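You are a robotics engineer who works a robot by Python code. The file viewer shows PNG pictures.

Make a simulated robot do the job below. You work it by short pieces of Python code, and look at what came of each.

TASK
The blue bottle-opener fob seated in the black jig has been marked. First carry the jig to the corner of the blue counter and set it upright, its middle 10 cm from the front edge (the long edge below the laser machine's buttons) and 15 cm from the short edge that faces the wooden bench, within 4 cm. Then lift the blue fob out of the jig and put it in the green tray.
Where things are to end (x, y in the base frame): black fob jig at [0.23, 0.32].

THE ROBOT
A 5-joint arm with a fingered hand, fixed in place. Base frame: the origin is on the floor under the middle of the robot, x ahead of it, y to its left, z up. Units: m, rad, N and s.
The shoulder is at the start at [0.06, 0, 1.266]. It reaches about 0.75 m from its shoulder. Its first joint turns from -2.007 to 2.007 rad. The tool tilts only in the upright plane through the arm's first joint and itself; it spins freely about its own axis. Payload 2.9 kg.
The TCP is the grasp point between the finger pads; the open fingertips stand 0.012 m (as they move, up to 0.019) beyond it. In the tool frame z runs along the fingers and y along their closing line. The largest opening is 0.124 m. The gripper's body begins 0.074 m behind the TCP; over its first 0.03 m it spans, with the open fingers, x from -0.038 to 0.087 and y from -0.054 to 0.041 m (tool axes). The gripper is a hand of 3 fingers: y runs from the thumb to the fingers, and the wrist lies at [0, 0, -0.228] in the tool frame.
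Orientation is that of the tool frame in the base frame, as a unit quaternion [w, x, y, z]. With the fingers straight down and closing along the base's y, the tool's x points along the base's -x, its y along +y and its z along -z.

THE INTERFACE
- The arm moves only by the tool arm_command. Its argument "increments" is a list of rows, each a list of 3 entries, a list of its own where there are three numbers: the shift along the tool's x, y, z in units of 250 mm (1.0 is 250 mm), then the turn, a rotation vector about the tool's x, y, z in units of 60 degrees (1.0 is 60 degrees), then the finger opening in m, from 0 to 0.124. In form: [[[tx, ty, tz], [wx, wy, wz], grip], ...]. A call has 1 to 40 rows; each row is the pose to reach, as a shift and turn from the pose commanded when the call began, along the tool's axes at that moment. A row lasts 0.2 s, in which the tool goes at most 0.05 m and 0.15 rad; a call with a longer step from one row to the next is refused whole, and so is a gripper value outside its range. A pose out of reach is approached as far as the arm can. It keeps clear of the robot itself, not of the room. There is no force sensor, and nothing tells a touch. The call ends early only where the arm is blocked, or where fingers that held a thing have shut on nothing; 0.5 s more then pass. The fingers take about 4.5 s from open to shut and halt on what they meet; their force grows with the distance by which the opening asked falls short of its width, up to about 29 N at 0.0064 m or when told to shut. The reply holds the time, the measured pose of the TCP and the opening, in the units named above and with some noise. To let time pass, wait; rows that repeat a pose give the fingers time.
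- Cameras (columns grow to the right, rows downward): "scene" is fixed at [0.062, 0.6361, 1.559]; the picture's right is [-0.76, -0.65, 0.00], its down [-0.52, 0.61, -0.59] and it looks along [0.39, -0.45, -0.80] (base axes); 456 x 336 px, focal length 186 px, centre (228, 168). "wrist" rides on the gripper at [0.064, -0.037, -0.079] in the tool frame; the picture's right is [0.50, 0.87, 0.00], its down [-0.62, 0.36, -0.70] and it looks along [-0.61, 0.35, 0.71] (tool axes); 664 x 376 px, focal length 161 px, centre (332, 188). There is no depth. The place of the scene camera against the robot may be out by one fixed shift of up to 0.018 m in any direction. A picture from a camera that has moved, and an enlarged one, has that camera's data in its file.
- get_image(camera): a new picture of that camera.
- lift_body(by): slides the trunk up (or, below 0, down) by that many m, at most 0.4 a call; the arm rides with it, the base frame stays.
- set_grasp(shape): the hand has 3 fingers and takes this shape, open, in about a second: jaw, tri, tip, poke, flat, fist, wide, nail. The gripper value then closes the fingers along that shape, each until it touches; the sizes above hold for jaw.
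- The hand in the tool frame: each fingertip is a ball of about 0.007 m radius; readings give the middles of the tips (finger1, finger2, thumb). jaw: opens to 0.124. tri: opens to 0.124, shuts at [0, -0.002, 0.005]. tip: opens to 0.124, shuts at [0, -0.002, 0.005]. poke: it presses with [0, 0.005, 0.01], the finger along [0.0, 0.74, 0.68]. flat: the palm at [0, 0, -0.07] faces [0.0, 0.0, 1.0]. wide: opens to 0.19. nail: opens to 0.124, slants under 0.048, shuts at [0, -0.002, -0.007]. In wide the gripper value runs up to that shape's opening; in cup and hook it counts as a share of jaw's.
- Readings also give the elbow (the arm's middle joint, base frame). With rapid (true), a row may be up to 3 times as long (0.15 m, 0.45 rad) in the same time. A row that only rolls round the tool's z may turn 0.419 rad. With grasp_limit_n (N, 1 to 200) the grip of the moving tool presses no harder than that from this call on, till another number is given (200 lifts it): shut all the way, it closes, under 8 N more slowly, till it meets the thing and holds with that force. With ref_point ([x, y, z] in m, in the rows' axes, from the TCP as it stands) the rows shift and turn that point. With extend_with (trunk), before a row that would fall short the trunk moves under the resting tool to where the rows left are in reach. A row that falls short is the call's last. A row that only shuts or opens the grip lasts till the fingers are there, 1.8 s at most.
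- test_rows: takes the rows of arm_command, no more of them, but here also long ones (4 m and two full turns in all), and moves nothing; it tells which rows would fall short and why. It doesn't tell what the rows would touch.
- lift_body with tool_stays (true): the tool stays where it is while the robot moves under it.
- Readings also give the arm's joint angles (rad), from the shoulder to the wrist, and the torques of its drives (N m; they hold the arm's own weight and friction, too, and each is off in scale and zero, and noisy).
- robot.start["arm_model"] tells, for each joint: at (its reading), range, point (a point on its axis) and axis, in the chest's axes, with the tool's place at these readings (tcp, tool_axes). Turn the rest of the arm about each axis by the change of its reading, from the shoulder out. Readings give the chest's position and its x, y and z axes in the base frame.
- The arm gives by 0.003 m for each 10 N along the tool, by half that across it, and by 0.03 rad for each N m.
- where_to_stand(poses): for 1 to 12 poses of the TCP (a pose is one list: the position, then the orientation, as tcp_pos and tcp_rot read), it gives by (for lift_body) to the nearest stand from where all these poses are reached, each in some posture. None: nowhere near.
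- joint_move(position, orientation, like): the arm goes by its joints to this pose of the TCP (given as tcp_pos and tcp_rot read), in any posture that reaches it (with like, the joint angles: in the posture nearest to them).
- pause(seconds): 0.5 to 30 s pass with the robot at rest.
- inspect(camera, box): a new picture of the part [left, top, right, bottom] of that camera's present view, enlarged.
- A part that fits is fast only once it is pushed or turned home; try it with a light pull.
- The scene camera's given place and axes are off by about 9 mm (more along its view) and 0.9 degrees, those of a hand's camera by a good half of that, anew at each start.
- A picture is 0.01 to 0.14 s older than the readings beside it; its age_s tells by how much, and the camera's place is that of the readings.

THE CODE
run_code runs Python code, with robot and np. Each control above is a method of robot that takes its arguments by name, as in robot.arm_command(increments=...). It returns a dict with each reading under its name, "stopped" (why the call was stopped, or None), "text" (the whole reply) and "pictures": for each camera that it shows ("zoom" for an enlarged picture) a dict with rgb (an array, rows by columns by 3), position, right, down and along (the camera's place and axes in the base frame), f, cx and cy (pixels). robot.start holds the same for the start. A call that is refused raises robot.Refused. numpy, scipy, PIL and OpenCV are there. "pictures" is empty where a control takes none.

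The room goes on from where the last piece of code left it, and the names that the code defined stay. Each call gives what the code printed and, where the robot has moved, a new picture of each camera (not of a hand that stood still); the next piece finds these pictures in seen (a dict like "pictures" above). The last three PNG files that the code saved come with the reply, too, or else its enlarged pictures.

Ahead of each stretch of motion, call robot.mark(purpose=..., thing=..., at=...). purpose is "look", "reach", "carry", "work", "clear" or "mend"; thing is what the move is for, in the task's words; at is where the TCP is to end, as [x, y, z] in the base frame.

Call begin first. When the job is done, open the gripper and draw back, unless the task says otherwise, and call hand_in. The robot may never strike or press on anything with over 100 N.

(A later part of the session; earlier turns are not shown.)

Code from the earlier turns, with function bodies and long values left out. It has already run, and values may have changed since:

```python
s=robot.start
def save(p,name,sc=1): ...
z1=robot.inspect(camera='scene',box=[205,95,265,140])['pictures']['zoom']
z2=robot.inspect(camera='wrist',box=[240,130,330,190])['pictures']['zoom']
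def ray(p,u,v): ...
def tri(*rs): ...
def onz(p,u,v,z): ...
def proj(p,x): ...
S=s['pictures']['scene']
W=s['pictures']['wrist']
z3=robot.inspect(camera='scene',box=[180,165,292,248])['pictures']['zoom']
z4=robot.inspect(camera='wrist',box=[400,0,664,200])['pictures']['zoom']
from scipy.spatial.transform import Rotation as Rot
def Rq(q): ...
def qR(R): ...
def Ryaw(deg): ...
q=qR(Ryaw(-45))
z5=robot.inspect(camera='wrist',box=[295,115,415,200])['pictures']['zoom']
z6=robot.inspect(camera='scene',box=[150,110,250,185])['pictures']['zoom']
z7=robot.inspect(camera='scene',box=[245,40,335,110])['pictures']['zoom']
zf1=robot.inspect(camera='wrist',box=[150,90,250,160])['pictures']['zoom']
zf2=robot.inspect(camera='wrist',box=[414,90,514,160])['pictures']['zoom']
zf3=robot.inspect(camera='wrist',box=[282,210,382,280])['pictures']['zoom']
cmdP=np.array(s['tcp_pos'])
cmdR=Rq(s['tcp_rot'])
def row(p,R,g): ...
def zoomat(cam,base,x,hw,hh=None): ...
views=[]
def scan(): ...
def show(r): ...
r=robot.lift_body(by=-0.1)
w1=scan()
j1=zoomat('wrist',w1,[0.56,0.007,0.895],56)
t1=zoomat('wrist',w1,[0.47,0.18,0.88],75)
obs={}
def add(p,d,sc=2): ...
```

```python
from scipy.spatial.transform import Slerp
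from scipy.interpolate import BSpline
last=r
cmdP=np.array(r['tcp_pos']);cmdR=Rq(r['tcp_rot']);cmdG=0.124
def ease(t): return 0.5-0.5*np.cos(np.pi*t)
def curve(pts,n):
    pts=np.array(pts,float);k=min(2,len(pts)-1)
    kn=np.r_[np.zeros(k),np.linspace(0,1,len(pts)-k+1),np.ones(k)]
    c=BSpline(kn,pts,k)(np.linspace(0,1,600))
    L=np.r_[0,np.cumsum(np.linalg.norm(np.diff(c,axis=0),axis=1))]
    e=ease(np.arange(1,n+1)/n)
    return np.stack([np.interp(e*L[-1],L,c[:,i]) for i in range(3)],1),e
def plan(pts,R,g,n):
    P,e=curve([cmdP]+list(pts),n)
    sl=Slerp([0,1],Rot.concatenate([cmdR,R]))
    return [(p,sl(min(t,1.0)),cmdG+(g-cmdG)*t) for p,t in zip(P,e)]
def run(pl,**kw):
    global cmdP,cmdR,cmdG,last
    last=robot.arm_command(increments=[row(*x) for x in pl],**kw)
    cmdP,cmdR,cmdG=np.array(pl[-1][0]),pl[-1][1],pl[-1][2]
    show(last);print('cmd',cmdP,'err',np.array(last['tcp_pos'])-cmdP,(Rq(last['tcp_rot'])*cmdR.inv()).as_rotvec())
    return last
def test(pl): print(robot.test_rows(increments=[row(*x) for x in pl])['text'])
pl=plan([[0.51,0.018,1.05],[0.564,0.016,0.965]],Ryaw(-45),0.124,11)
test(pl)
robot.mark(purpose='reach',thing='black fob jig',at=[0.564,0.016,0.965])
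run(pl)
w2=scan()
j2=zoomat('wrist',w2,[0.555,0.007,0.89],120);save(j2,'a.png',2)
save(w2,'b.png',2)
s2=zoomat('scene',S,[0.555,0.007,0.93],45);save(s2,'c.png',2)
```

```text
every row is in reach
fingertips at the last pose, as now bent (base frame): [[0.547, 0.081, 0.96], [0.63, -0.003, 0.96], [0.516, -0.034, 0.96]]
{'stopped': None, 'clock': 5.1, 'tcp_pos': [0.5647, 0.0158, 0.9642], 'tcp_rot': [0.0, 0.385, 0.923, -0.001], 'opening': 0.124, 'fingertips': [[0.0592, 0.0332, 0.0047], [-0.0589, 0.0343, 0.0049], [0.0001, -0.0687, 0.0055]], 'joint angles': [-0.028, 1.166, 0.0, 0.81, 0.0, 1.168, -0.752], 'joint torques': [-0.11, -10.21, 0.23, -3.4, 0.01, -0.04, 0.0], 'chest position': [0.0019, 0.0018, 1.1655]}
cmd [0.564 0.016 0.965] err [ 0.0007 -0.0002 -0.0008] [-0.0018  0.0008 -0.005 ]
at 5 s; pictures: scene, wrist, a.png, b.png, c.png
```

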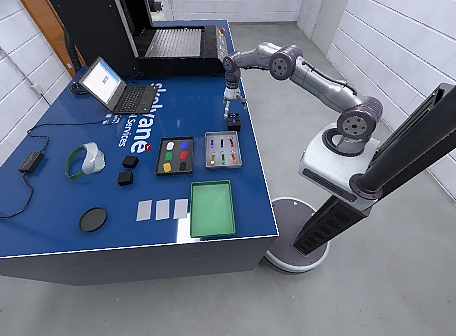

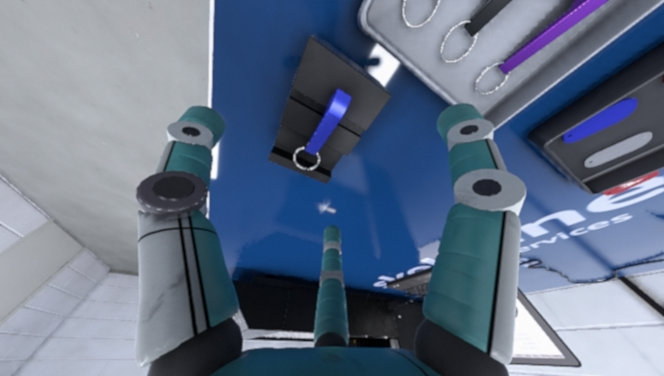

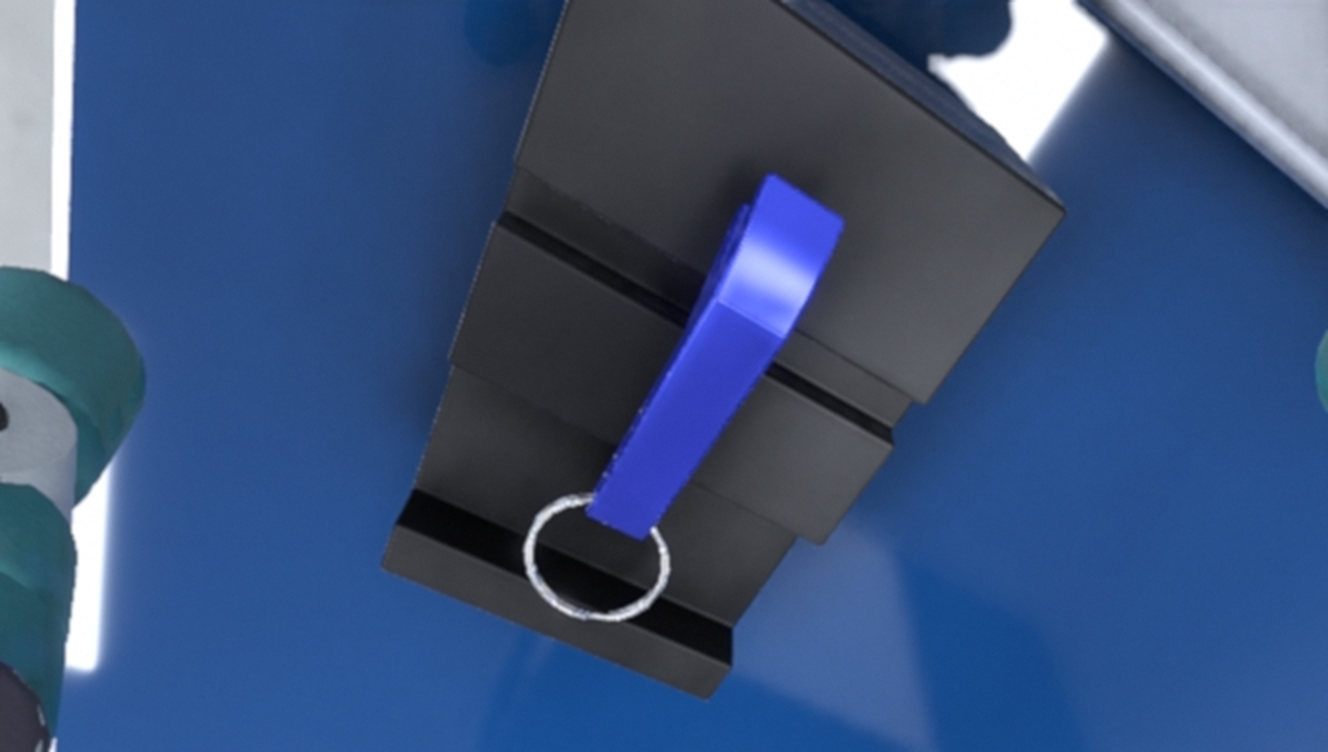

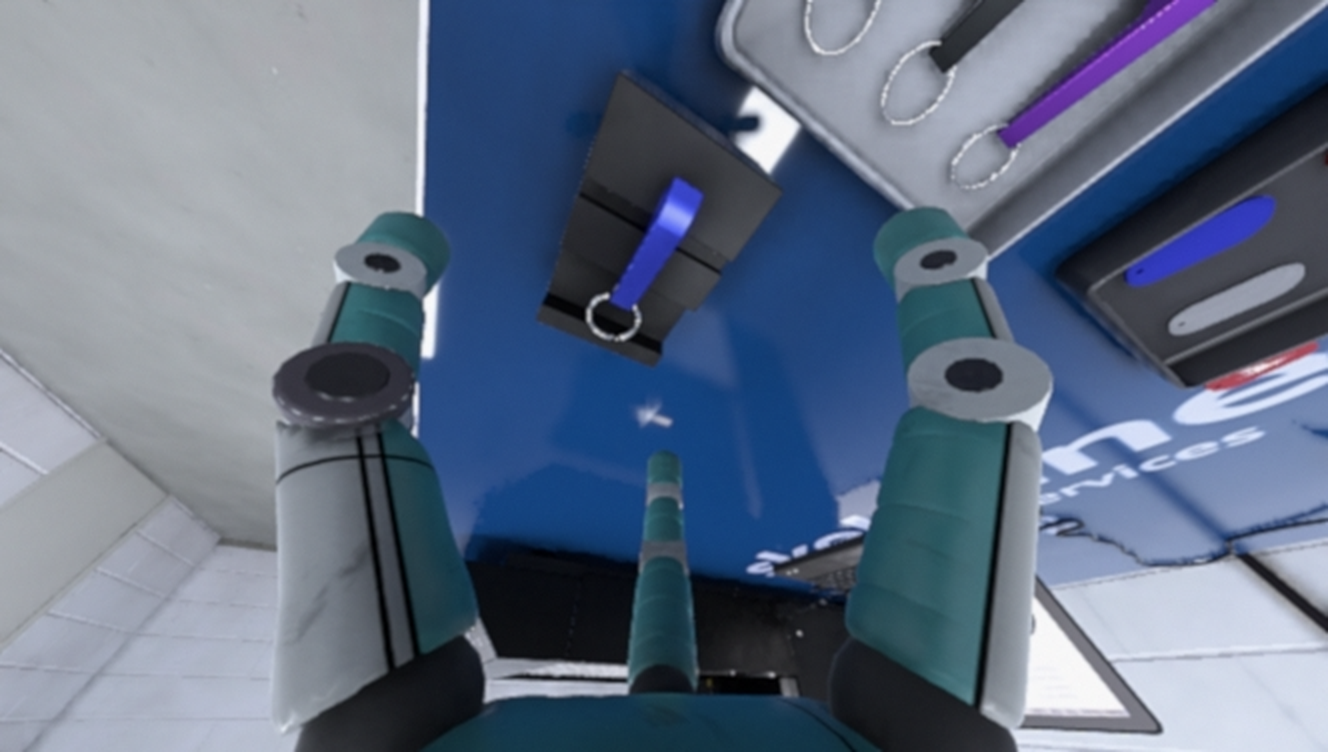

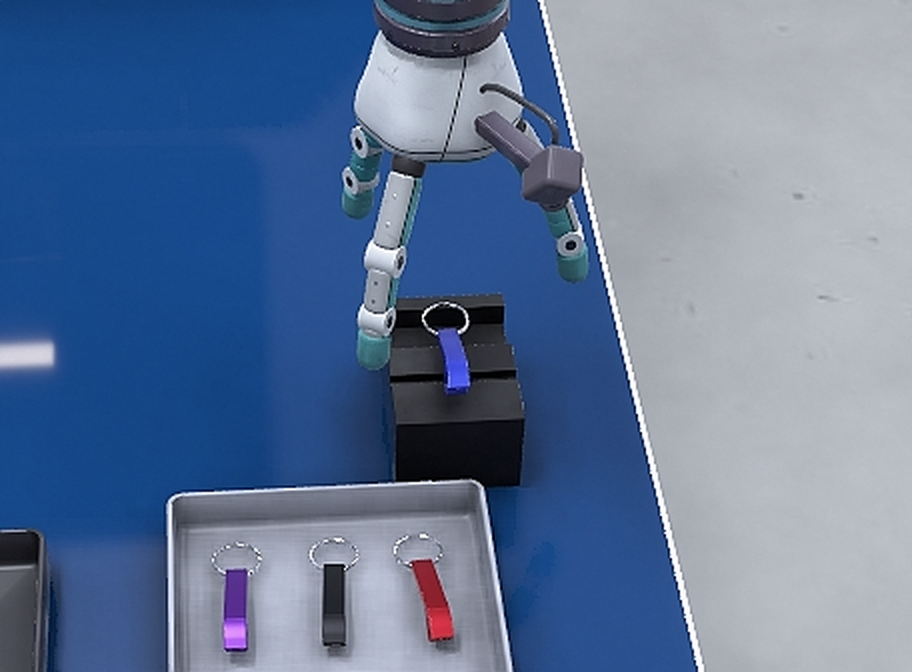

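```python
j2b=robot.inspect(camera='wrist',box=[280,20,420,110])['pictures']['zoom'];save(j2b,'a.png',2)
k2=robot.inspect(camera='wrist',box=[520,85,664,200])['pictures']['zoom'];save(k2,'b.png',2)
def mosaic(view,box,sc):
    l,t,r_,b=box;w=view['w']
    import cv2
    U,V=np.meshgrid(l+(np.arange(int((r_-l)*sc))+.5)/sc,t+(np.arange(int((b-t)*sc))+.5)/sc)
    out=np.zeros(U.shape+(3,),np.uint8)
    for T in view['tiles']:
        u=((U-w['cx'])/w['f']*T['f']+T['cx']-.5).astype(np.float32);v=((V-w['cy'])/w['f']*T['f']+T['cy']-.5).astype(np.float32)
        m=(u>-1)&(u<664)&(v>-1)&(v<376)
        out[m]=cv2.remap(np.asarray(T['rgb']).astype(np.uint8),u,v,cv2.INTER_CUBIC,borderMode=cv2.BORDER_REPLICATE)[m]
    p=dict(w);p.update(rgb=out,f=w['f']*sc,cx=(w['cx']-l)*sc,cy=(w['cy']-t)*sc);return p
k0=mosaic(views[0],[320,175,430,245],12);save(k0,'c.png')
for v in views:
    print(np.mean([T['position'] for T in v['tiles']],0),np.std([T['position'] for T in v['tiles']],0),np.std([T['along'] for T in v['tiles']],0))
```

```text
[ 0.2685 -0.0041  1.2457] [0. 0. 0.] [0. 0. 0.]
[ 0.2676 -0.0059  1.1454] [0. 0. 0.] [0. 0. 0.]
[0.4939 0.0363 1.0429] [0. 0. 0.] [0. 0. 0.]
at 5 s; pictures: a.png, b.png, c.png
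```

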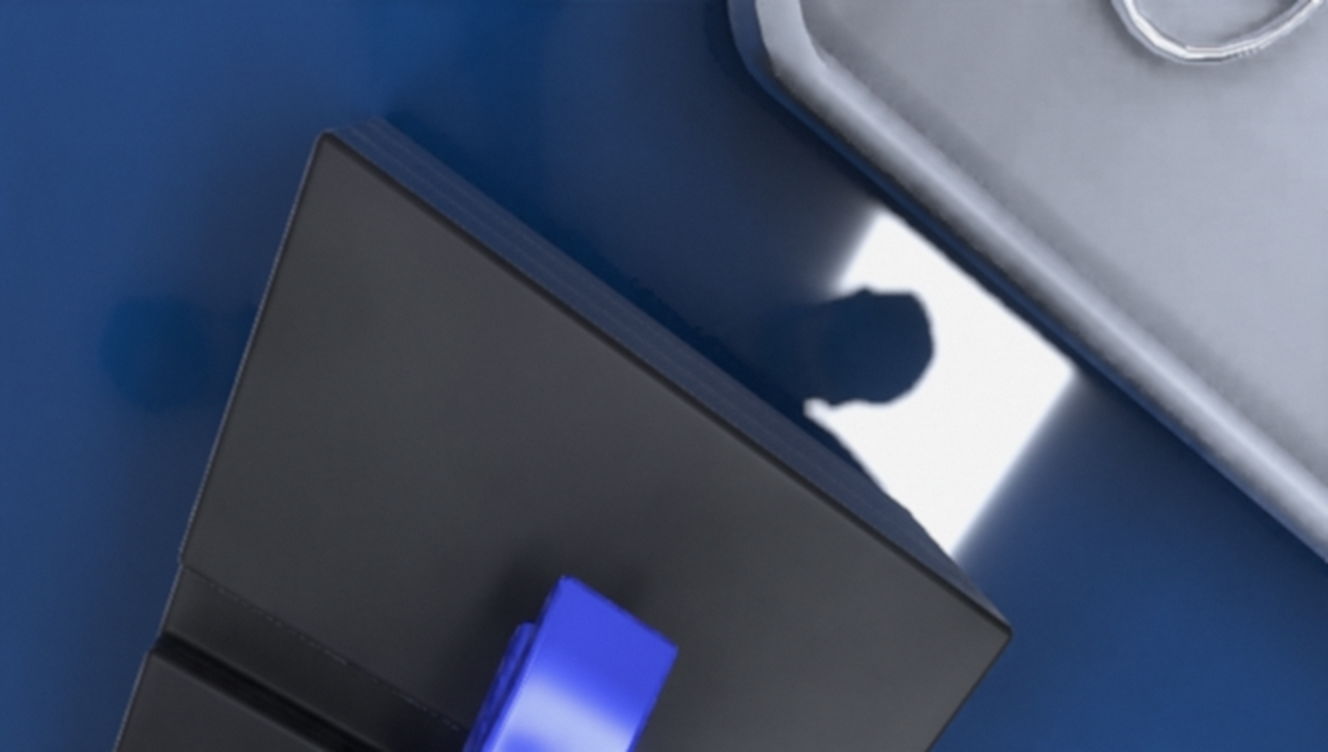

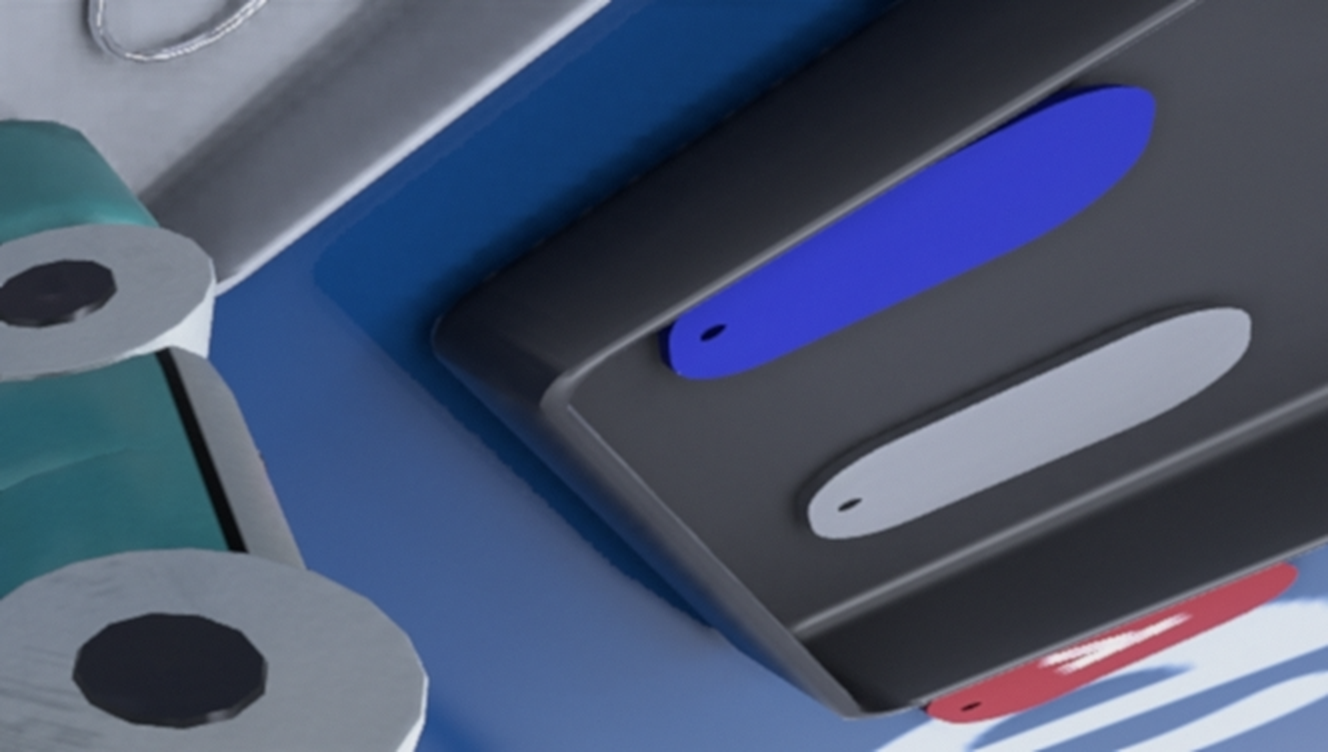

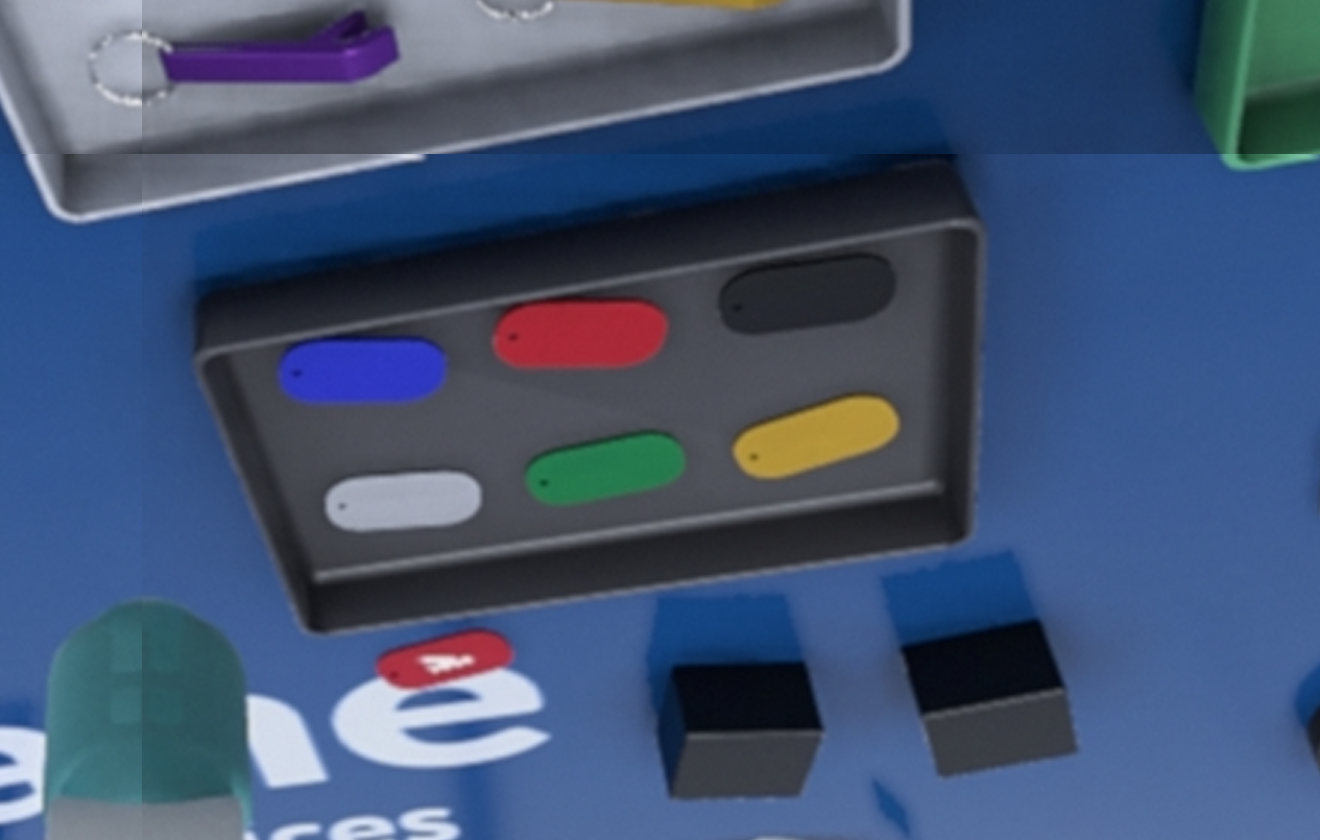

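```python
add(j2,dict(TNB=(1066,210),TFF=(380,567),TFB=(709,700),MF=(449,360),MB=(822,546),ring=(597,556)))
add(j2b,dict(TNF=(323,133),BNF=(380,117)))
add(w2,dict(rk=(917,85),rp=(983,157)))
add(k2,dict(hb=(713,332),hw=(850,504),hr=(971,707)))
add(k0,dict(hb=(297,373),hw=(342,506),hr=(394,675),hr2=(513,337),hy=(754,457)),1)
add(t1,dict(hb=(571,732),hr2=(752,707)))
add(z6,dict(hb=(329,290),hw=(198,297),hr2=(323,378),hy=(154,482),rr=(728,252),rk=(653,256),rp=(566,260),ro=(743,383),rg=(659,388),ry=(579,392)))
add(z1,dict(TNF=(543,450),TNB=(353,459),BNF=(536,548),TFF=(512,266),TFB=(331,274),ring=(426,303)))
add(z3,dict(C=(803,571)));add(z4,dict(C=(1053,72)))
# fob
add(j2,dict(f1F=(587,514),f1B=(644,540),f2F=(718,300),f2B=(783,337),f3F=(772,174),f3B=(844,220)))
add(j1,dict(f1F=(535,415),f1B=(568,454),f2F=(743,435),f2B=(772,477),f3F=(823,398),f3B=(851,439)))
add(z2,dict(f1F=(505,459),f1B=(530,498),f2F=(692,457),f2B=(716,499),f3F=(762,425),f3B=(785,467)))
from scipy.optimize import least_squares
def key(p): return tuple(np.round(p['position'],4))
def corr(p,t,w,dt=np.zeros(3),dw=np.zeros(3)):
    M=np.stack([p['right'],p['down'],p['along']],1)
    M2=Rot.from_rotvec(dw).as_matrix()@M@Rot.from_rotvec(w).as_matrix()
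    q=dict(p);q.update(position=p['position']+M@t+dt,right=M2[:,0],down=M2[:,1],along=M2[:,2]);return q
def bundle(extra=None,nx=0,x0e=None,verbose=True):
    names=[k for k in obs if len(obs[k])>1]
    keys=sorted({key(o[0]) for k in names for o in obs[k]}-{key(S)})
    X0=np.array([tri(*[ray(*o) for o in obs[k]])[0] for k in names])
    nk=len(keys)
    def camf(x):
        cache={}
        def f(p):
            if id(p) in cache: return cache[id(p)][1]
            if key(p)==key(S): c=corr(p,x[6:9],x[9:12])
            elif key(p) in keys:
                i=12+6*keys.index(key(p));c=corr(p,x[0:3],x[3:6],x[i:i+3],x[i+3:i+6])
            else: c=corr(p,x[0:3],x[3:6])
            cache[id(p)]=(p,c);return c
        return f
    def res(x):
        f=camf(x);X=dict(zip(names,x[12+6*nk:len(x)-nx].reshape(-1,3)))
        r=[x[0:3]/0.004,x[3:6]/0.007,x[6:9]/0.012,x[9:12]/0.012,(x[12:12+6*nk].reshape(-1,6)/np.array([.0008]*3+[.002]*3)).ravel()]
        for k in names:
            for p,u,v in obs[k]: r.append((proj(f(p),X[k])-[u,v])/1.0)
        zt=[X[k][2] for k in('TNF','TNB','TFF','TFB','MF','MB')];r.append((np.array(zt)-np.mean(zt))/0.0003)
        zt=[X[k][2] for k in('hb','hw','hr2','hy')];r.append((np.array(zt)-np.mean(zt))/0.0003)
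        r.append(np.array([X['C'][2]-X['BNF'][2],X['hr'][2]-0.001-X['BNF'][2]])/0.001)
        if extra: r.append(extra(f,X,x[len(x)-nx:]))
        return np.concatenate(r)
    x0=np.r_[np.zeros(12+6*nk),X0.ravel(),x0e if nx else []]
    o=least_squares(res,x0,x_scale=0.001,loss='soft_l1',f_scale=2)
    sd=np.sqrt(np.diag(np.linalg.inv(o.jac.T@o.jac)))
    X=dict(zip(names,o.x[12+6*nk:len(x0)-nx].reshape(-1,3)))
    if verbose:
        print('rms',np.sqrt(np.mean(o.fun**2)),'max',np.abs(o.fun).max());print('wrist',o.x[:6],sd[:6]);print('scene',o.x[6:12],sd[6:12]);print(keys,o.x[12:12+6*nk].reshape(-1,6))
        if nx: print('extra',o.x[-nx:],sd[-nx:])
    return camf(o.x),X,o
cf,X,o=bundle()
for k in X: print(k,X[k])
# visible finger tips by the scene camera
for p,P,R,uvs in [(z7,np.array(s['tcp_pos']),Rq(s['tcp_rot']),[(453,597),(173,476),None]),(s2,np.array(last['tcp_pos']),Rq(last['tcp_rot']),[(373,354),(355,206),(573,267)])]:
    for t,uv in zip(s['fingertips'],uvs): print(proj(cf(p),P+R.apply(t))*2,uv,p['f'])
```

```text
rms 0.3575615633379028 max 1.247056746498218
wrist [ 0.0003  0.004   0.0015 -0.0049 -0.0025 -0.0022] [0.0021 0.0034 0.0032 0.0025 0.0043 0.0043]
scene [ 0.0066  0.005   0.015   0.0041  0.0014 -0.0079] [0.0062 0.0054 0.0065 0.0046 0.0056 0.0052]
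[(np.float64(0.2676), np.float64(-0.0059), np.float64(1.1454)), (np.float64(0.2685), np.float64(-0.0041), np.float64(1.2457)), (np.float64(0.4939), np.float64(0.0363), np.float64(1.0429))] [[ 0.0003  0.0005  0.0004  0.0014 -0.0008 -0.0003]
 [-0.0003 -0.0003  0.     -0.0006  0.0006 -0.0001]
 [ 0.     -0.0002 -0.0004 -0.0007  0.0004  0.0004]]
TNF [0.4969 0.021  0.9138]
TNB [0.5422 0.0673 0.9138]
BNF [0.4969 0.0214 0.8691]
TFF [ 0.5683 -0.0495  0.9139]
TFB [ 0.6143 -0.0028  0.9138]
BFF [ 0.5694 -0.0495  0.8686]
BNB [0.5423 0.0671 0.8689]
ring [ 0.5762 -0.0119  0.9147]
MF [ 0.5386 -0.0201  0.9138]
MB [0.5846 0.0262 0.9138]
rr [0.5007 0.0973 0.8746]
rk [0.531  0.1273 0.8744]
rp [0.5655 0.1625 0.8742]
ro [0.4302 0.1672 0.874 ]
rg [0.4619 0.1993 0.8739]
ry [0.4918 0.2298 0.8745]
hb [0.6491 0.2673 0.8744]
hw [0.6997 0.3183 0.8745]
hr [0.7843 0.3991 0.8705]
hr2 [0.6021 0.3135 0.8746]
hy [0.6111 0.4168 0.8745]
C [0.0542 0.3528 0.8691]
f1F [ 0.5684 -0.0106  0.9134]
f1B [ 0.5755 -0.003   0.9138]
f2F [0.5361 0.0218 0.9286]
f2B [0.5418 0.0289 0.9308]
f3F [0.5257 0.0314 0.9239]
f3B [0.5325 0.0388 0.9246]
[436.3698 613.476 ] (453, 597) 892.2
[166.4001 495.2053] (173, 476) 892.2
[435.3166 443.3877] None 892.2
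[371.7772 360.1622] (373, 354) 941.8
[356.7261 213.7263] (355, 206) 941.8
[567.6266 277.8796] (573, 267) 941.8
at 5 s; pictures: none, as the robot has not moved
```

```python
def toolpose(p):
    # tool pose implied by the nominal wrist camera data
    a=np.radians(-30);al=np.array([-0.607,0.3505,0.7134]);al/=np.linalg.norm(al);rt=np.array([0.5,0.8660254,0]);dn=np.cross(al,rt)
    Mc=np.stack([rt,dn,al],1);M=np.stack([p['right'],p['down'],p['along']],1)
    R=Rot.from_matrix(M@Mc.T);return p['position']-R.apply([0.064,-0.037,-0.079]),R
for p in (W,w1,w2): P,R=toolpose(p);print(P,np.array(qR(R)))
PHI=np.radians([29.3,149.8,270.1]);DR=[-0.0004,-0.0001,0.0004];DZ=[-0.0003,-0.0001,0.0005]
fobs=[(zf1,W,2,'d',(284,222)),(zf2,W,0,'d',(360,212)),(k2,w2,0,'m',(171/2,667/2)),(zf3,W,1,'t',(333,125))]
for i,k,uv in [(1,'m',(228,374)),(1,'d',(189,442)),(0,'m',(447,463)),(0,'d',(442,549)),(0,'t',(453,597)),(1,'t',(173,477))]: fobs.append((z7,W,i,k,np.array(uv)/2))
for i,k,uv in [(1,'m',(359,143)),(1,'d',(353,180)),(0,'m',(401,263)),(0,'d',(391,321)),(2,'d',(571,245)),(0,'t',(373,354)),(1,'t',(355,206)),(2,'t',(573,267))]: fobs.append((s2,w2,i,k,np.array(uv)/2))
def fres(f,X,e,pr=False):
    r=[]
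    for p,wp,i,k,uv in fobs:
        P,R=toolpose(wp);c=f(p)
        rad=np.array([np.cos(PHI[i]),np.sin(PHI[i]),0]);lat=np.array([-rad[1],rad[0],0])
        rr,zz,h={'d':e[0:3],'m':e[3:6],'t':(e[6],e[7],0)}[k]
        x=P+R.apply(rad*(rr+DR[i])+[0,0,zz+DZ[i]]);L=R.apply(lat)
        x=x+L*h*np.sign(L@(c['position']-x))
        dep=(x-c['position'])@c['along']
        d=(proj(c,x)-uv)*dep/c['f']
        if pr: print(i,k,d)
        r.append(d/(0.001 if k=='t' else 0.0006))
    return np.concatenate(r)
cf,X,o=bundle(fres,8,[0.066,-0.015,0.008,0.056,-0.04,0.01,0.068,0.005])
fres(cf,X,o.x[-8:],True)
for k in X: print(k,X[k])
```

```text
[0.3325 0.0328 1.1666] [-0.0001  0.0002  1.     -0.0006]
[0.3316 0.0309 1.0663] [-0.0001 -0.0001  1.     -0.0011]
[0.565  0.0167 0.9637] [-0.0009  0.3856  0.9227 -0.0009]
rms 0.43697749938483 max 1.8857275282702606
wrist [ 0.0014  0.0071  0.0038 -0.0049 -0.0105  0.0032] [0.0006 0.0035 0.0035 0.002  0.0021 0.0027]
scene [-0.0026  0.0012  0.0166  0.0032  0.0067 -0.0013] [0.0027 0.0037 0.0045 0.0019 0.0026 0.0027]
[(np.float64(0.2676), np.float64(-0.0059), np.float64(1.1454)), (np.float64(0.2685), np.float64(-0.0041), np.float64(1.2457)), (np.float64(0.4939), np.float64(0.0363), np.float64(1.0429))] [[ 0.0006  0.0004  0.0004  0.0013 -0.0009 -0.0007]
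 [-0.0002 -0.0001 -0.     -0.0013  0.0003 -0.0004]
 [-0.0002  0.0001 -0.0003 -0.0001  0.0001  0.0004]]
extra [ 0.0654 -0.0219  0.0065  0.0558 -0.0485  0.0074  0.0694 -0.0037] [0.0004 0.005  0.0005 0.0004 0.005  0.0004 0.0006 0.005 ]
2 d [ 0.0005 -0.0001]
0 d [-0.      0.0001]
0 m [-0.0002  0.    ]
1 t [ 0.0005 -0.0004]
1 m [-0.0006  0.0005]
1 d [-0.0002 -0.0002]
0 m [ 0.0002 -0.    ]
0 d [ 0.0007 -0.0003]
0 t [-0.0003  0.    ]
1 t [-0.0004 -0.    ]
1 m [ 0.0001 -0.0001]
1 d [-0.0011  0.0003]
0 m [ 0.0002 -0.0006]
0 d [-0.0001 -0.0002]
2 d [-0.      0.0001]
0 t [ 0.0008 -0.0003]
1 t [ 0.0013 -0.001 ]
2 t [0.0007 0.0007]
TNF [0.5005 0.0211 0.9144]
TNB [0.5462 0.0669 0.9144]
BNF [0.5006 0.0214 0.8697]
TFF [ 0.5714 -0.0501  0.9145]
TFB [ 0.6178 -0.0039  0.9144]
BFF [ 0.5725 -0.0502  0.8692]
BNB [0.5463 0.0667 0.8695]
ring [ 0.5796 -0.0125  0.9154]
MF [ 0.5419 -0.0204  0.9144]
MB [0.5883 0.0254 0.9144]
rr [0.5049 0.0972 0.8753]
rk [0.5356 0.127  0.875 ]
rp [0.5703 0.1618 0.8747]
ro [0.4349 0.1677 0.8748]
rg [0.467  0.1994 0.8746]
ry [0.4972 0.2296 0.8751]
hb [0.6549 0.2658 0.8748]
hw [0.706  0.3162 0.8749]
hr [0.7912 0.396  0.8709]
hr2 [0.6083 0.3123 0.875 ]
hy [0.6181 0.4153 0.8749]
C [0.0614 0.3562 0.8694]
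f1F [ 0.5718 -0.0112  0.9141]
f1B [ 0.579  -0.0037  0.9145]
f2F [0.5398 0.0216 0.9291]
f2B [0.5455 0.0286 0.9314]
f3F [0.5294 0.0313 0.9244]
f3B [0.5364 0.0386 0.9251]
at 5 s; pictures: none, as the robot has not moved
```

```python
def fres2(f,X,e): return np.r_[fres(f,X,e),(e[7]-0.0045)/0.001,(e[6]-0.0684)/0.001]
E0=[0.066,-0.015,0.008,0.056,-0.04,0.01,0.068,0.005]
cf,X,o=bundle(fres2,8,E0)
JC=np.mean([X[k] for k in('TNF','TNB','TFF','TFB')],0);print(JC,X['BNF'],X['C'])
yv=np.array([1,1,0])/2**.5;xv=np.array([-1,1,0])/2**.5
print('tray gap',(onz(cf(j2b),1100/2,385/2,X['BNF'][2]+0.025)-JC)@xv)
G=JC+0.0155*yv-[0.0008,0.0002,0];G[2]=0.892
pl=plan([[G[0],G[1],0.94],G],Ryaw(-44.8),0.116,7)
test(pl)
robot.mark(purpose='reach',thing='black fob jig',at=list(map(float,G)))
run(pl)
w3=scan();save(w3,'a.png',2)
s3=zoomat('scene',S,[0.56,0.01,0.91],36);save(s3,'b.png',2)
```

```text
rms 0.4543523970358751 max 2.3313188840419574
wrist [ 0.0014  0.0017  0.0093 -0.0048 -0.0104  0.0032] [0.0006 0.001  0.0011 0.002  0.0021 0.0027]
scene [-0.0023  0.0056  0.0231  0.0029  0.0064 -0.0014] [0.0026 0.0022 0.0025 0.0019 0.0025 0.0027]
[(np.float64(0.2676), np.float64(-0.0059), np.float64(1.1454)), (np.float64(0.2685), np.float64(-0.0041), np.float64(1.2457)), (np.float64(0.4939), np.float64(0.0363), np.float64(1.0429))] [[ 0.0006  0.0004  0.0004  0.0014 -0.0008 -0.0007]
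 [-0.0002 -0.0001 -0.0001 -0.0013  0.0003 -0.0004]
 [-0.0002  0.0001 -0.0004 -0.0001  0.0002  0.0004]]
extra [ 0.0653 -0.0141  0.0065  0.0558 -0.0407  0.0074  0.0691  0.0042] [0.0004 0.0012 0.0005 0.0004 0.0012 0.0004 0.0005 0.001 ]
[0.559  0.0085 0.9066] [0.5006 0.0214 0.8619] [0.0615 0.356  0.8617]
tray gap 0.06752147667676195
every row is in reach
fingertips at the last pose, as now bent (base frame): [[0.552, 0.084, 0.887], [0.635, 0.001, 0.887], [0.521, -0.031, 0.887]]
{'stopped': None, 'clock': 6.9, 'tcp_pos': [0.5696, 0.0174, 0.8922], 'tcp_rot': [-0.002, 0.381, 0.925, -0.002], 'opening': 0.1139, 'fingertips': [[0.0553, 0.0325, 0.0051], [-0.0565, 0.0318, 0.0051], [-0.0002, -0.0649, 0.0055]], 'joint angles': [-0.033, 1.347, 0.0, 0.71, 0.0, 1.087, -0.757], 'joint torques': [0.0, -10.1, 0.09, -3.18, -0.04, -0.04, 0.04], 'chest position': [0.002, 0.0018, 1.1655]}
cmd [0.5691 0.0193 0.892 ] err [ 0.0005 -0.0019  0.0002] [-0.0022  0.0052  0.0005]
at 7 s; pictures: scene, wrist, a.png, b.png
```

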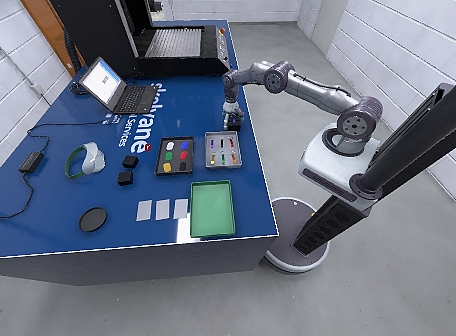

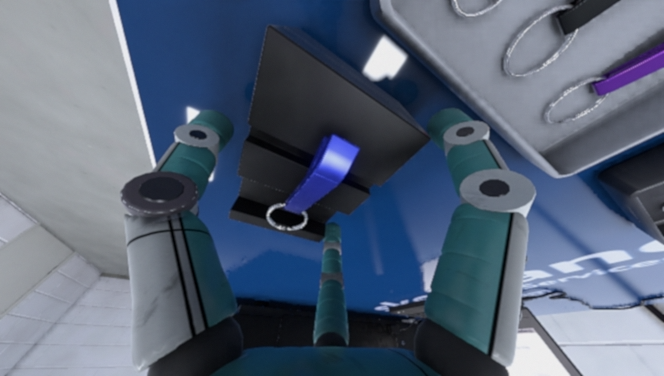

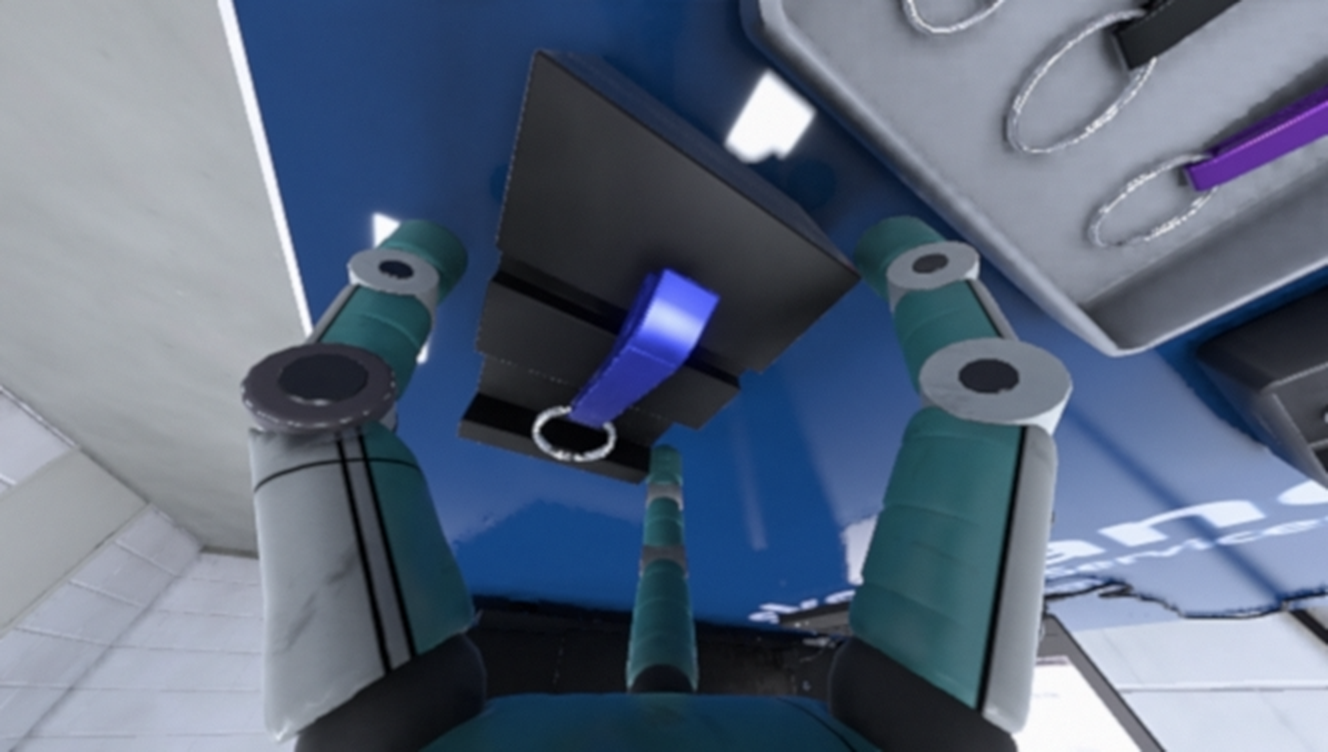

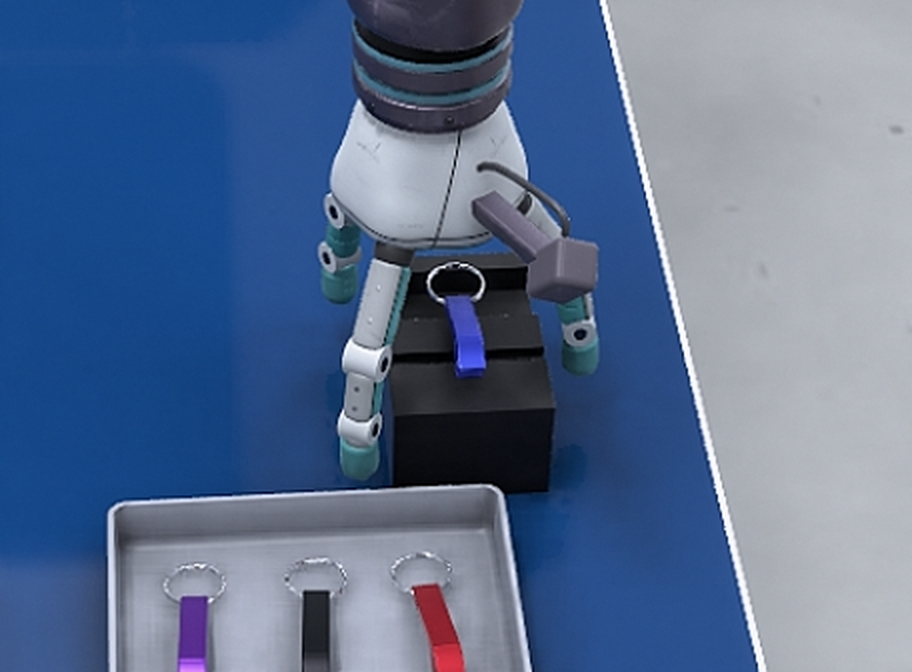

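```python
add(w3,dict(TNF=(538,49),TNB=(861,277),TFF=(457,435),MF=(474,349),MB=(699,429),rk=(1074,90),rp=(1147,203),f1F=(569,415),f1B=(603,427),f2F=(631,344),f2B=(678,369),f3F=(665,268),f3B=(720,296)))
obs['rk'].pop();obs['rp'].pop()
cf,X,o=bundle(fres2,8,E0)
P,R=toolpose(w3)
def intool(p):
    P,R=toolpose(p);c=corr(p,o.x[0:3],o.x[3:6]);q=dict(c)
    q.update(position=R.inv().apply(c['position']-P),**{k:R.inv().apply(c[k]) for k in('right','down','along')});return q
def totool(p,x):
    c=cf(p);t=intool(p);d=x-c['position']
    return t['position']+sum(t[k]*(d@c[k]) for k in('right','down','along'))
for k in('TNF','TNB','TFF','TFB','BNF','f1F','f1B','f2F','f2B','f3F','f3B'): print(k,X[k],totool(w3,X[k]))
```

```text
rms 0.4561352310526662 max 2.3297932099920535
wrist [ 0.0015  0.0016  0.0093 -0.005  -0.0106  0.0034] [0.0005 0.0009 0.001  0.0019 0.0021 0.0027]
scene [-0.0023  0.0055  0.0231  0.0029  0.0064 -0.0013] [0.0026 0.0022 0.0024 0.0019 0.0025 0.0027]
[(np.float64(0.2676), np.float64(-0.0059), np.float64(1.1454)), (np.float64(0.2685), np.float64(-0.0041), np.float64(1.2457)), (np.float64(0.4939), np.float64(0.0363), np.float64(1.0429)), (np.float64(0.4982), np.float64(0.0378), np.float64(0.9725))] [[ 0.0007  0.0004  0.0004  0.0013 -0.0009 -0.0006]
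 [-0.0002 -0.0001 -0.0001 -0.0014  0.0002 -0.0003]
 [-0.0001 -0.     -0.0003 -0.0002  0.0001  0.0006]
 [-0.0001  0.0001 -0.0002  0.0002  0.     -0.0004]]
extra [ 0.0653 -0.0142  0.0065  0.0558 -0.0407  0.0074  0.0691  0.0042] [0.0004 0.0012 0.0005 0.0004 0.0012 0.0004 0.0005 0.001 ]
TNF [0.5005 0.0211 0.9066] [ 0.0503 -0.0469 -0.0132]
TNB [0.5463 0.0669 0.9066] [ 0.05    0.0178 -0.0135]
TFF [ 0.5714 -0.0502  0.9067] [-0.0502 -0.0476 -0.0135]
TFB [ 0.6178 -0.0039  0.9067] [-0.0506  0.0179 -0.0138]
BNF [0.5006 0.0214 0.8619] [ 0.0504 -0.0465  0.0314]
f1F [ 0.572  -0.0112  0.9061] [-0.0232 -0.0196 -0.013 ]
f1B [ 0.5793 -0.0037  0.9064] [-0.0231 -0.0091 -0.0133]
f2F [0.5398 0.0215 0.9212] [ 0.0227 -0.019  -0.0281]
f2B [0.5456 0.0286 0.9235] [ 0.0236 -0.0099 -0.0304]
f3F [0.5294 0.0311 0.9167] [ 0.0369 -0.0196 -0.0235]
f3B [0.5364 0.0385 0.9174] [ 0.0371 -0.0093 -0.0242]
at 7 s; pictures: none, as the robot has not moved
```

```python
run([(cmdP,cmdR,0.0)],grasp_limit_n=18)
print(last['text'])
w4=robot.get_image(camera='wrist')['pictures']['wrist'];save(w4,'a.png',2)
s4=zoomat('scene',S,[0.56,0.01,0.91],36);save(s4,'b.png',2)
```

```text
{'stopped': None, 'clock': 9.5, 'tcp_pos': [0.5697, 0.0178, 0.8931], 'tcp_rot': [-0.001, 0.382, 0.924, -0.001], 'opening': 0.0742, 'fingertips': [[0.0336, 0.0193, 0.0049], [-0.0343, 0.02, 0.0051], [-0.0006, -0.0537, 0.0053]], 'joint angles': [-0.033, 1.346, 0.0, 0.714, 0.0, 1.084, -0.756], 'joint torques': [0.11, -9.84, 0.19, -2.8, 0.01, 0.15, 0.01], 'chest position': [0.002, 0.0019, 1.1655]}
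cmd [0.5691 0.0193 0.892 ] err [ 0.0006 -0.0015  0.0011] [-0.0011  0.0026 -0.0021]
clock: 9.5
tcp_pos: [0.5697, 0.0178, 0.8931]
tcp_rot: [-0.001, 0.382, 0.924, -0.001]
opening: 0.0742
shape: jaw
fingertips: [[0.0336, 0.0193, 0.0049], [-0.0343, 0.02, 0.0051], [-0.0006, -0.0537, 0.0053]]
joint angles: [-0.033, 1.346, 0.0, 0.714, 0.0, 1.084, -0.756]
joint torques: [0.11, -9.84, 0.19, -2.8, 0.01, 0.15, 0.01]
elbow: [0.3544, 0.0101, 1.1988]
joints allow a turn about the tool's z of: [3.665, -2.094]
trunk travel left (down, up): [-0.707, 0.283]
chest position: [0.002, 0.0019, 1.1655]
chest axes: [[1.0, 0.0, -0.0014], [0.0, 1.0, -0.0013], [0.0014, 0.0013, 1.0]]
at 9 s; pictures: scene, wrist, a.png, b.png
```

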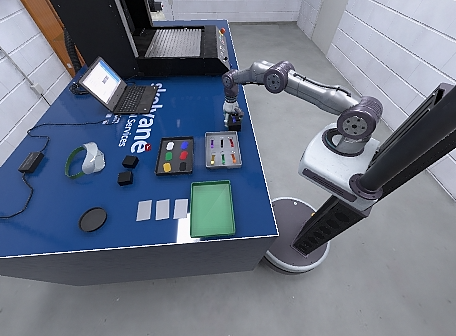

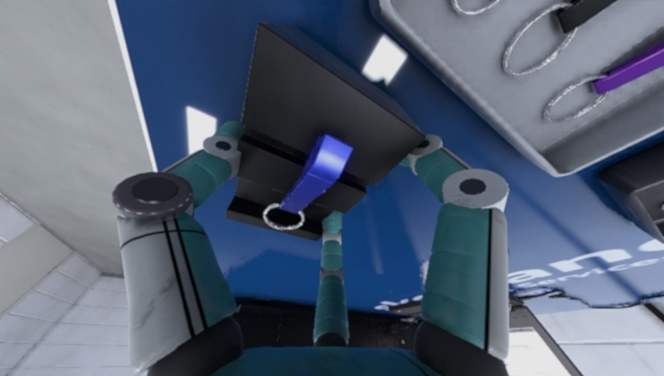

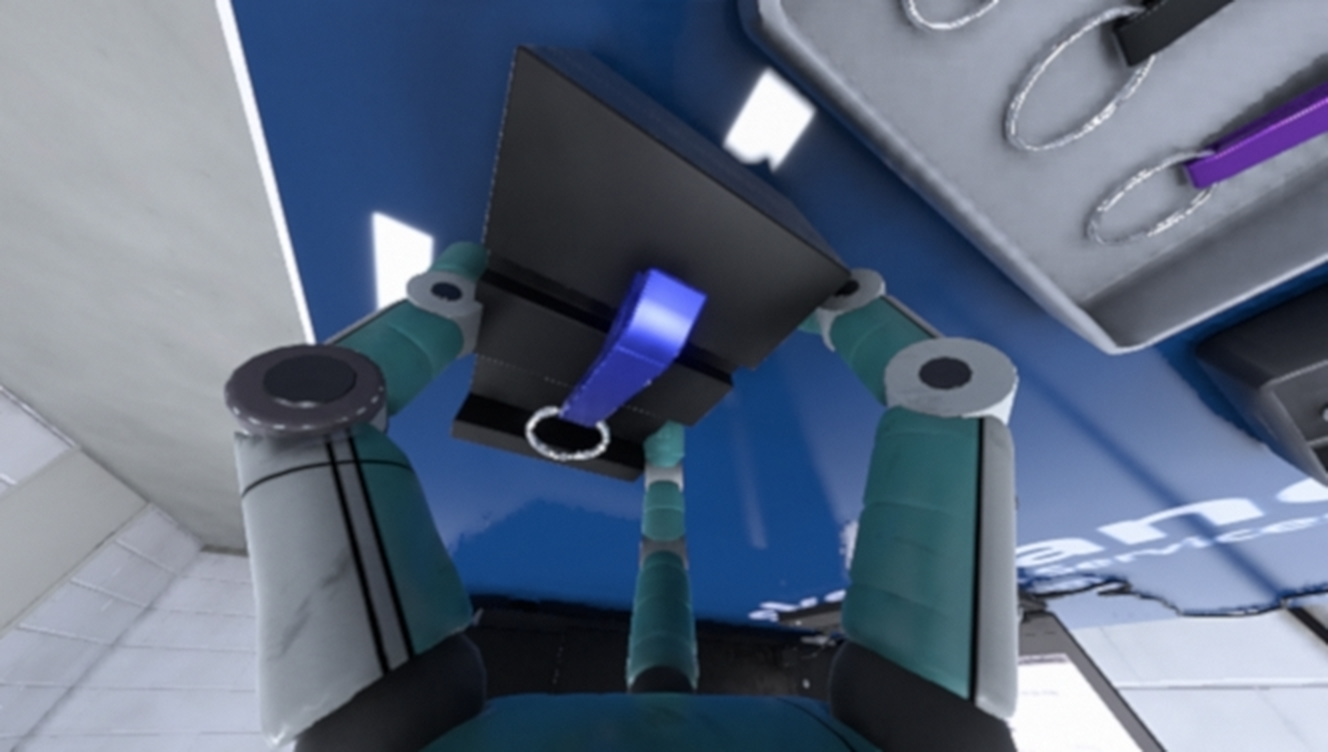

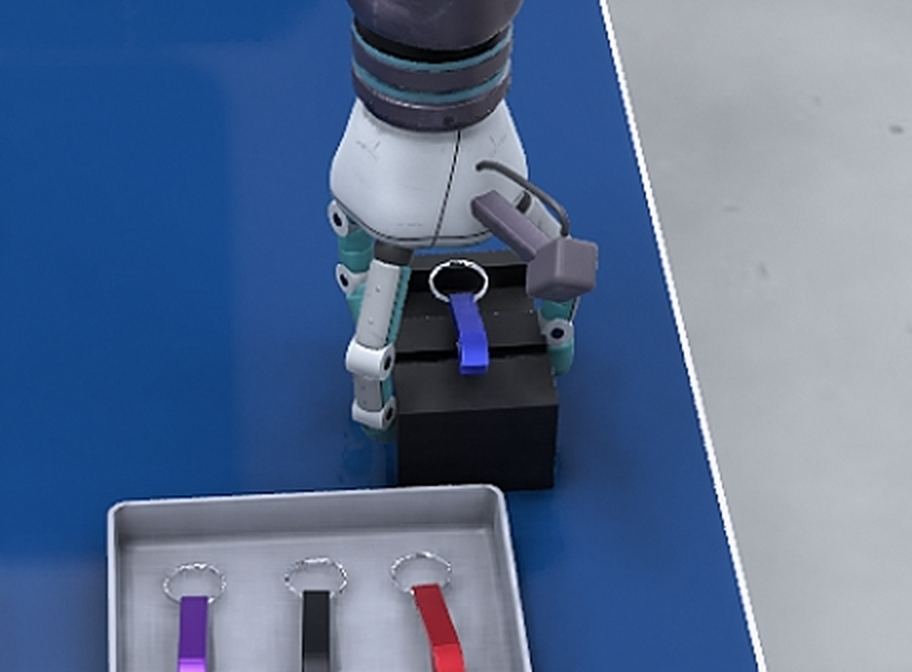

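```python
JC=np.mean([X[k] for k in('TNF','TNB','TFF','TFB')],0)
RJ=Ryaw(-45.0)
JM={k:RJ.inv().apply(X[k]-JC) for k in('TNF','TNB','TFF','TFB','MF','MB','BNF','BNB','BFF','f1F','f1B','f2F','f2B','f3F','f3B','ring')}
def pnp(c,d,x0,R0_=Rot.identity(),sc=2):
    def res(x): return np.concatenate([proj(c,(R0_*Rot.from_rotvec(x[3:])).apply(JM[k])+x[:3])-np.array(uv)/sc for k,uv in d.items()])
    r=least_squares(res,np.r_[x0,0,0,0],x_scale=0.001);return r.x,np.abs(r.fun).max()
print(pnp(intool(w4),dict(TNF=(517,44),TNB=(853,272),TFF=(451,433),TFB=(634,481),MF=(472,349),MB=(692,426),f3F=(650,267),f3B=(706,294)),[0,-0.017,-0.013]))
pl=plan([cmdP+[0,0,0.03],cmdP+[-0.012,0.006,0.058]],cmdR,0.0,6)
robot.mark(purpose='carry',thing='black fob jig',at=[0.243,0.331,0.893])
run(pl)
w5=robot.get_image(camera='wrist')['pictures']['wrist'];save(w5,'a.png',2)
s5=zoomat('scene',S,[0.555,0.015,0.95],40);save(s5,'b.png',2)
```

```text
(array([-0.0008, -0.0167, -0.0131, -0.0013,  0.0117, -0.0056]), np.float64(2.4683128264951506))
{'stopped': None, 'clock': 11.3, 'tcp_pos': [0.5577, 0.0238, 0.9495], 'tcp_rot': [-0.001, 0.382, 0.924, -0.001], 'opening': 0.0719, 'fingertips': [[0.0313, 0.0183, 0.0056], [-0.0314, 0.0185, 0.0046], [-0.0002, -0.0558, 0.0039]], 'joint angles': [-0.045, 1.15, 0.0, 0.908, 0.0, 1.086, -0.744], 'joint torques': [-0.55, -10.22, 0.23, -3.81, 0.0, 0.08, 0.06], 'chest position': [0.0022, 0.0018, 1.1655]}
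cmd [0.5571 0.0253 0.95  ] err [ 0.0006 -0.0015 -0.0005] [-0.0011  0.0026 -0.0021]
at 11 s; pictures: scene, wrist, a.png, b.png
```

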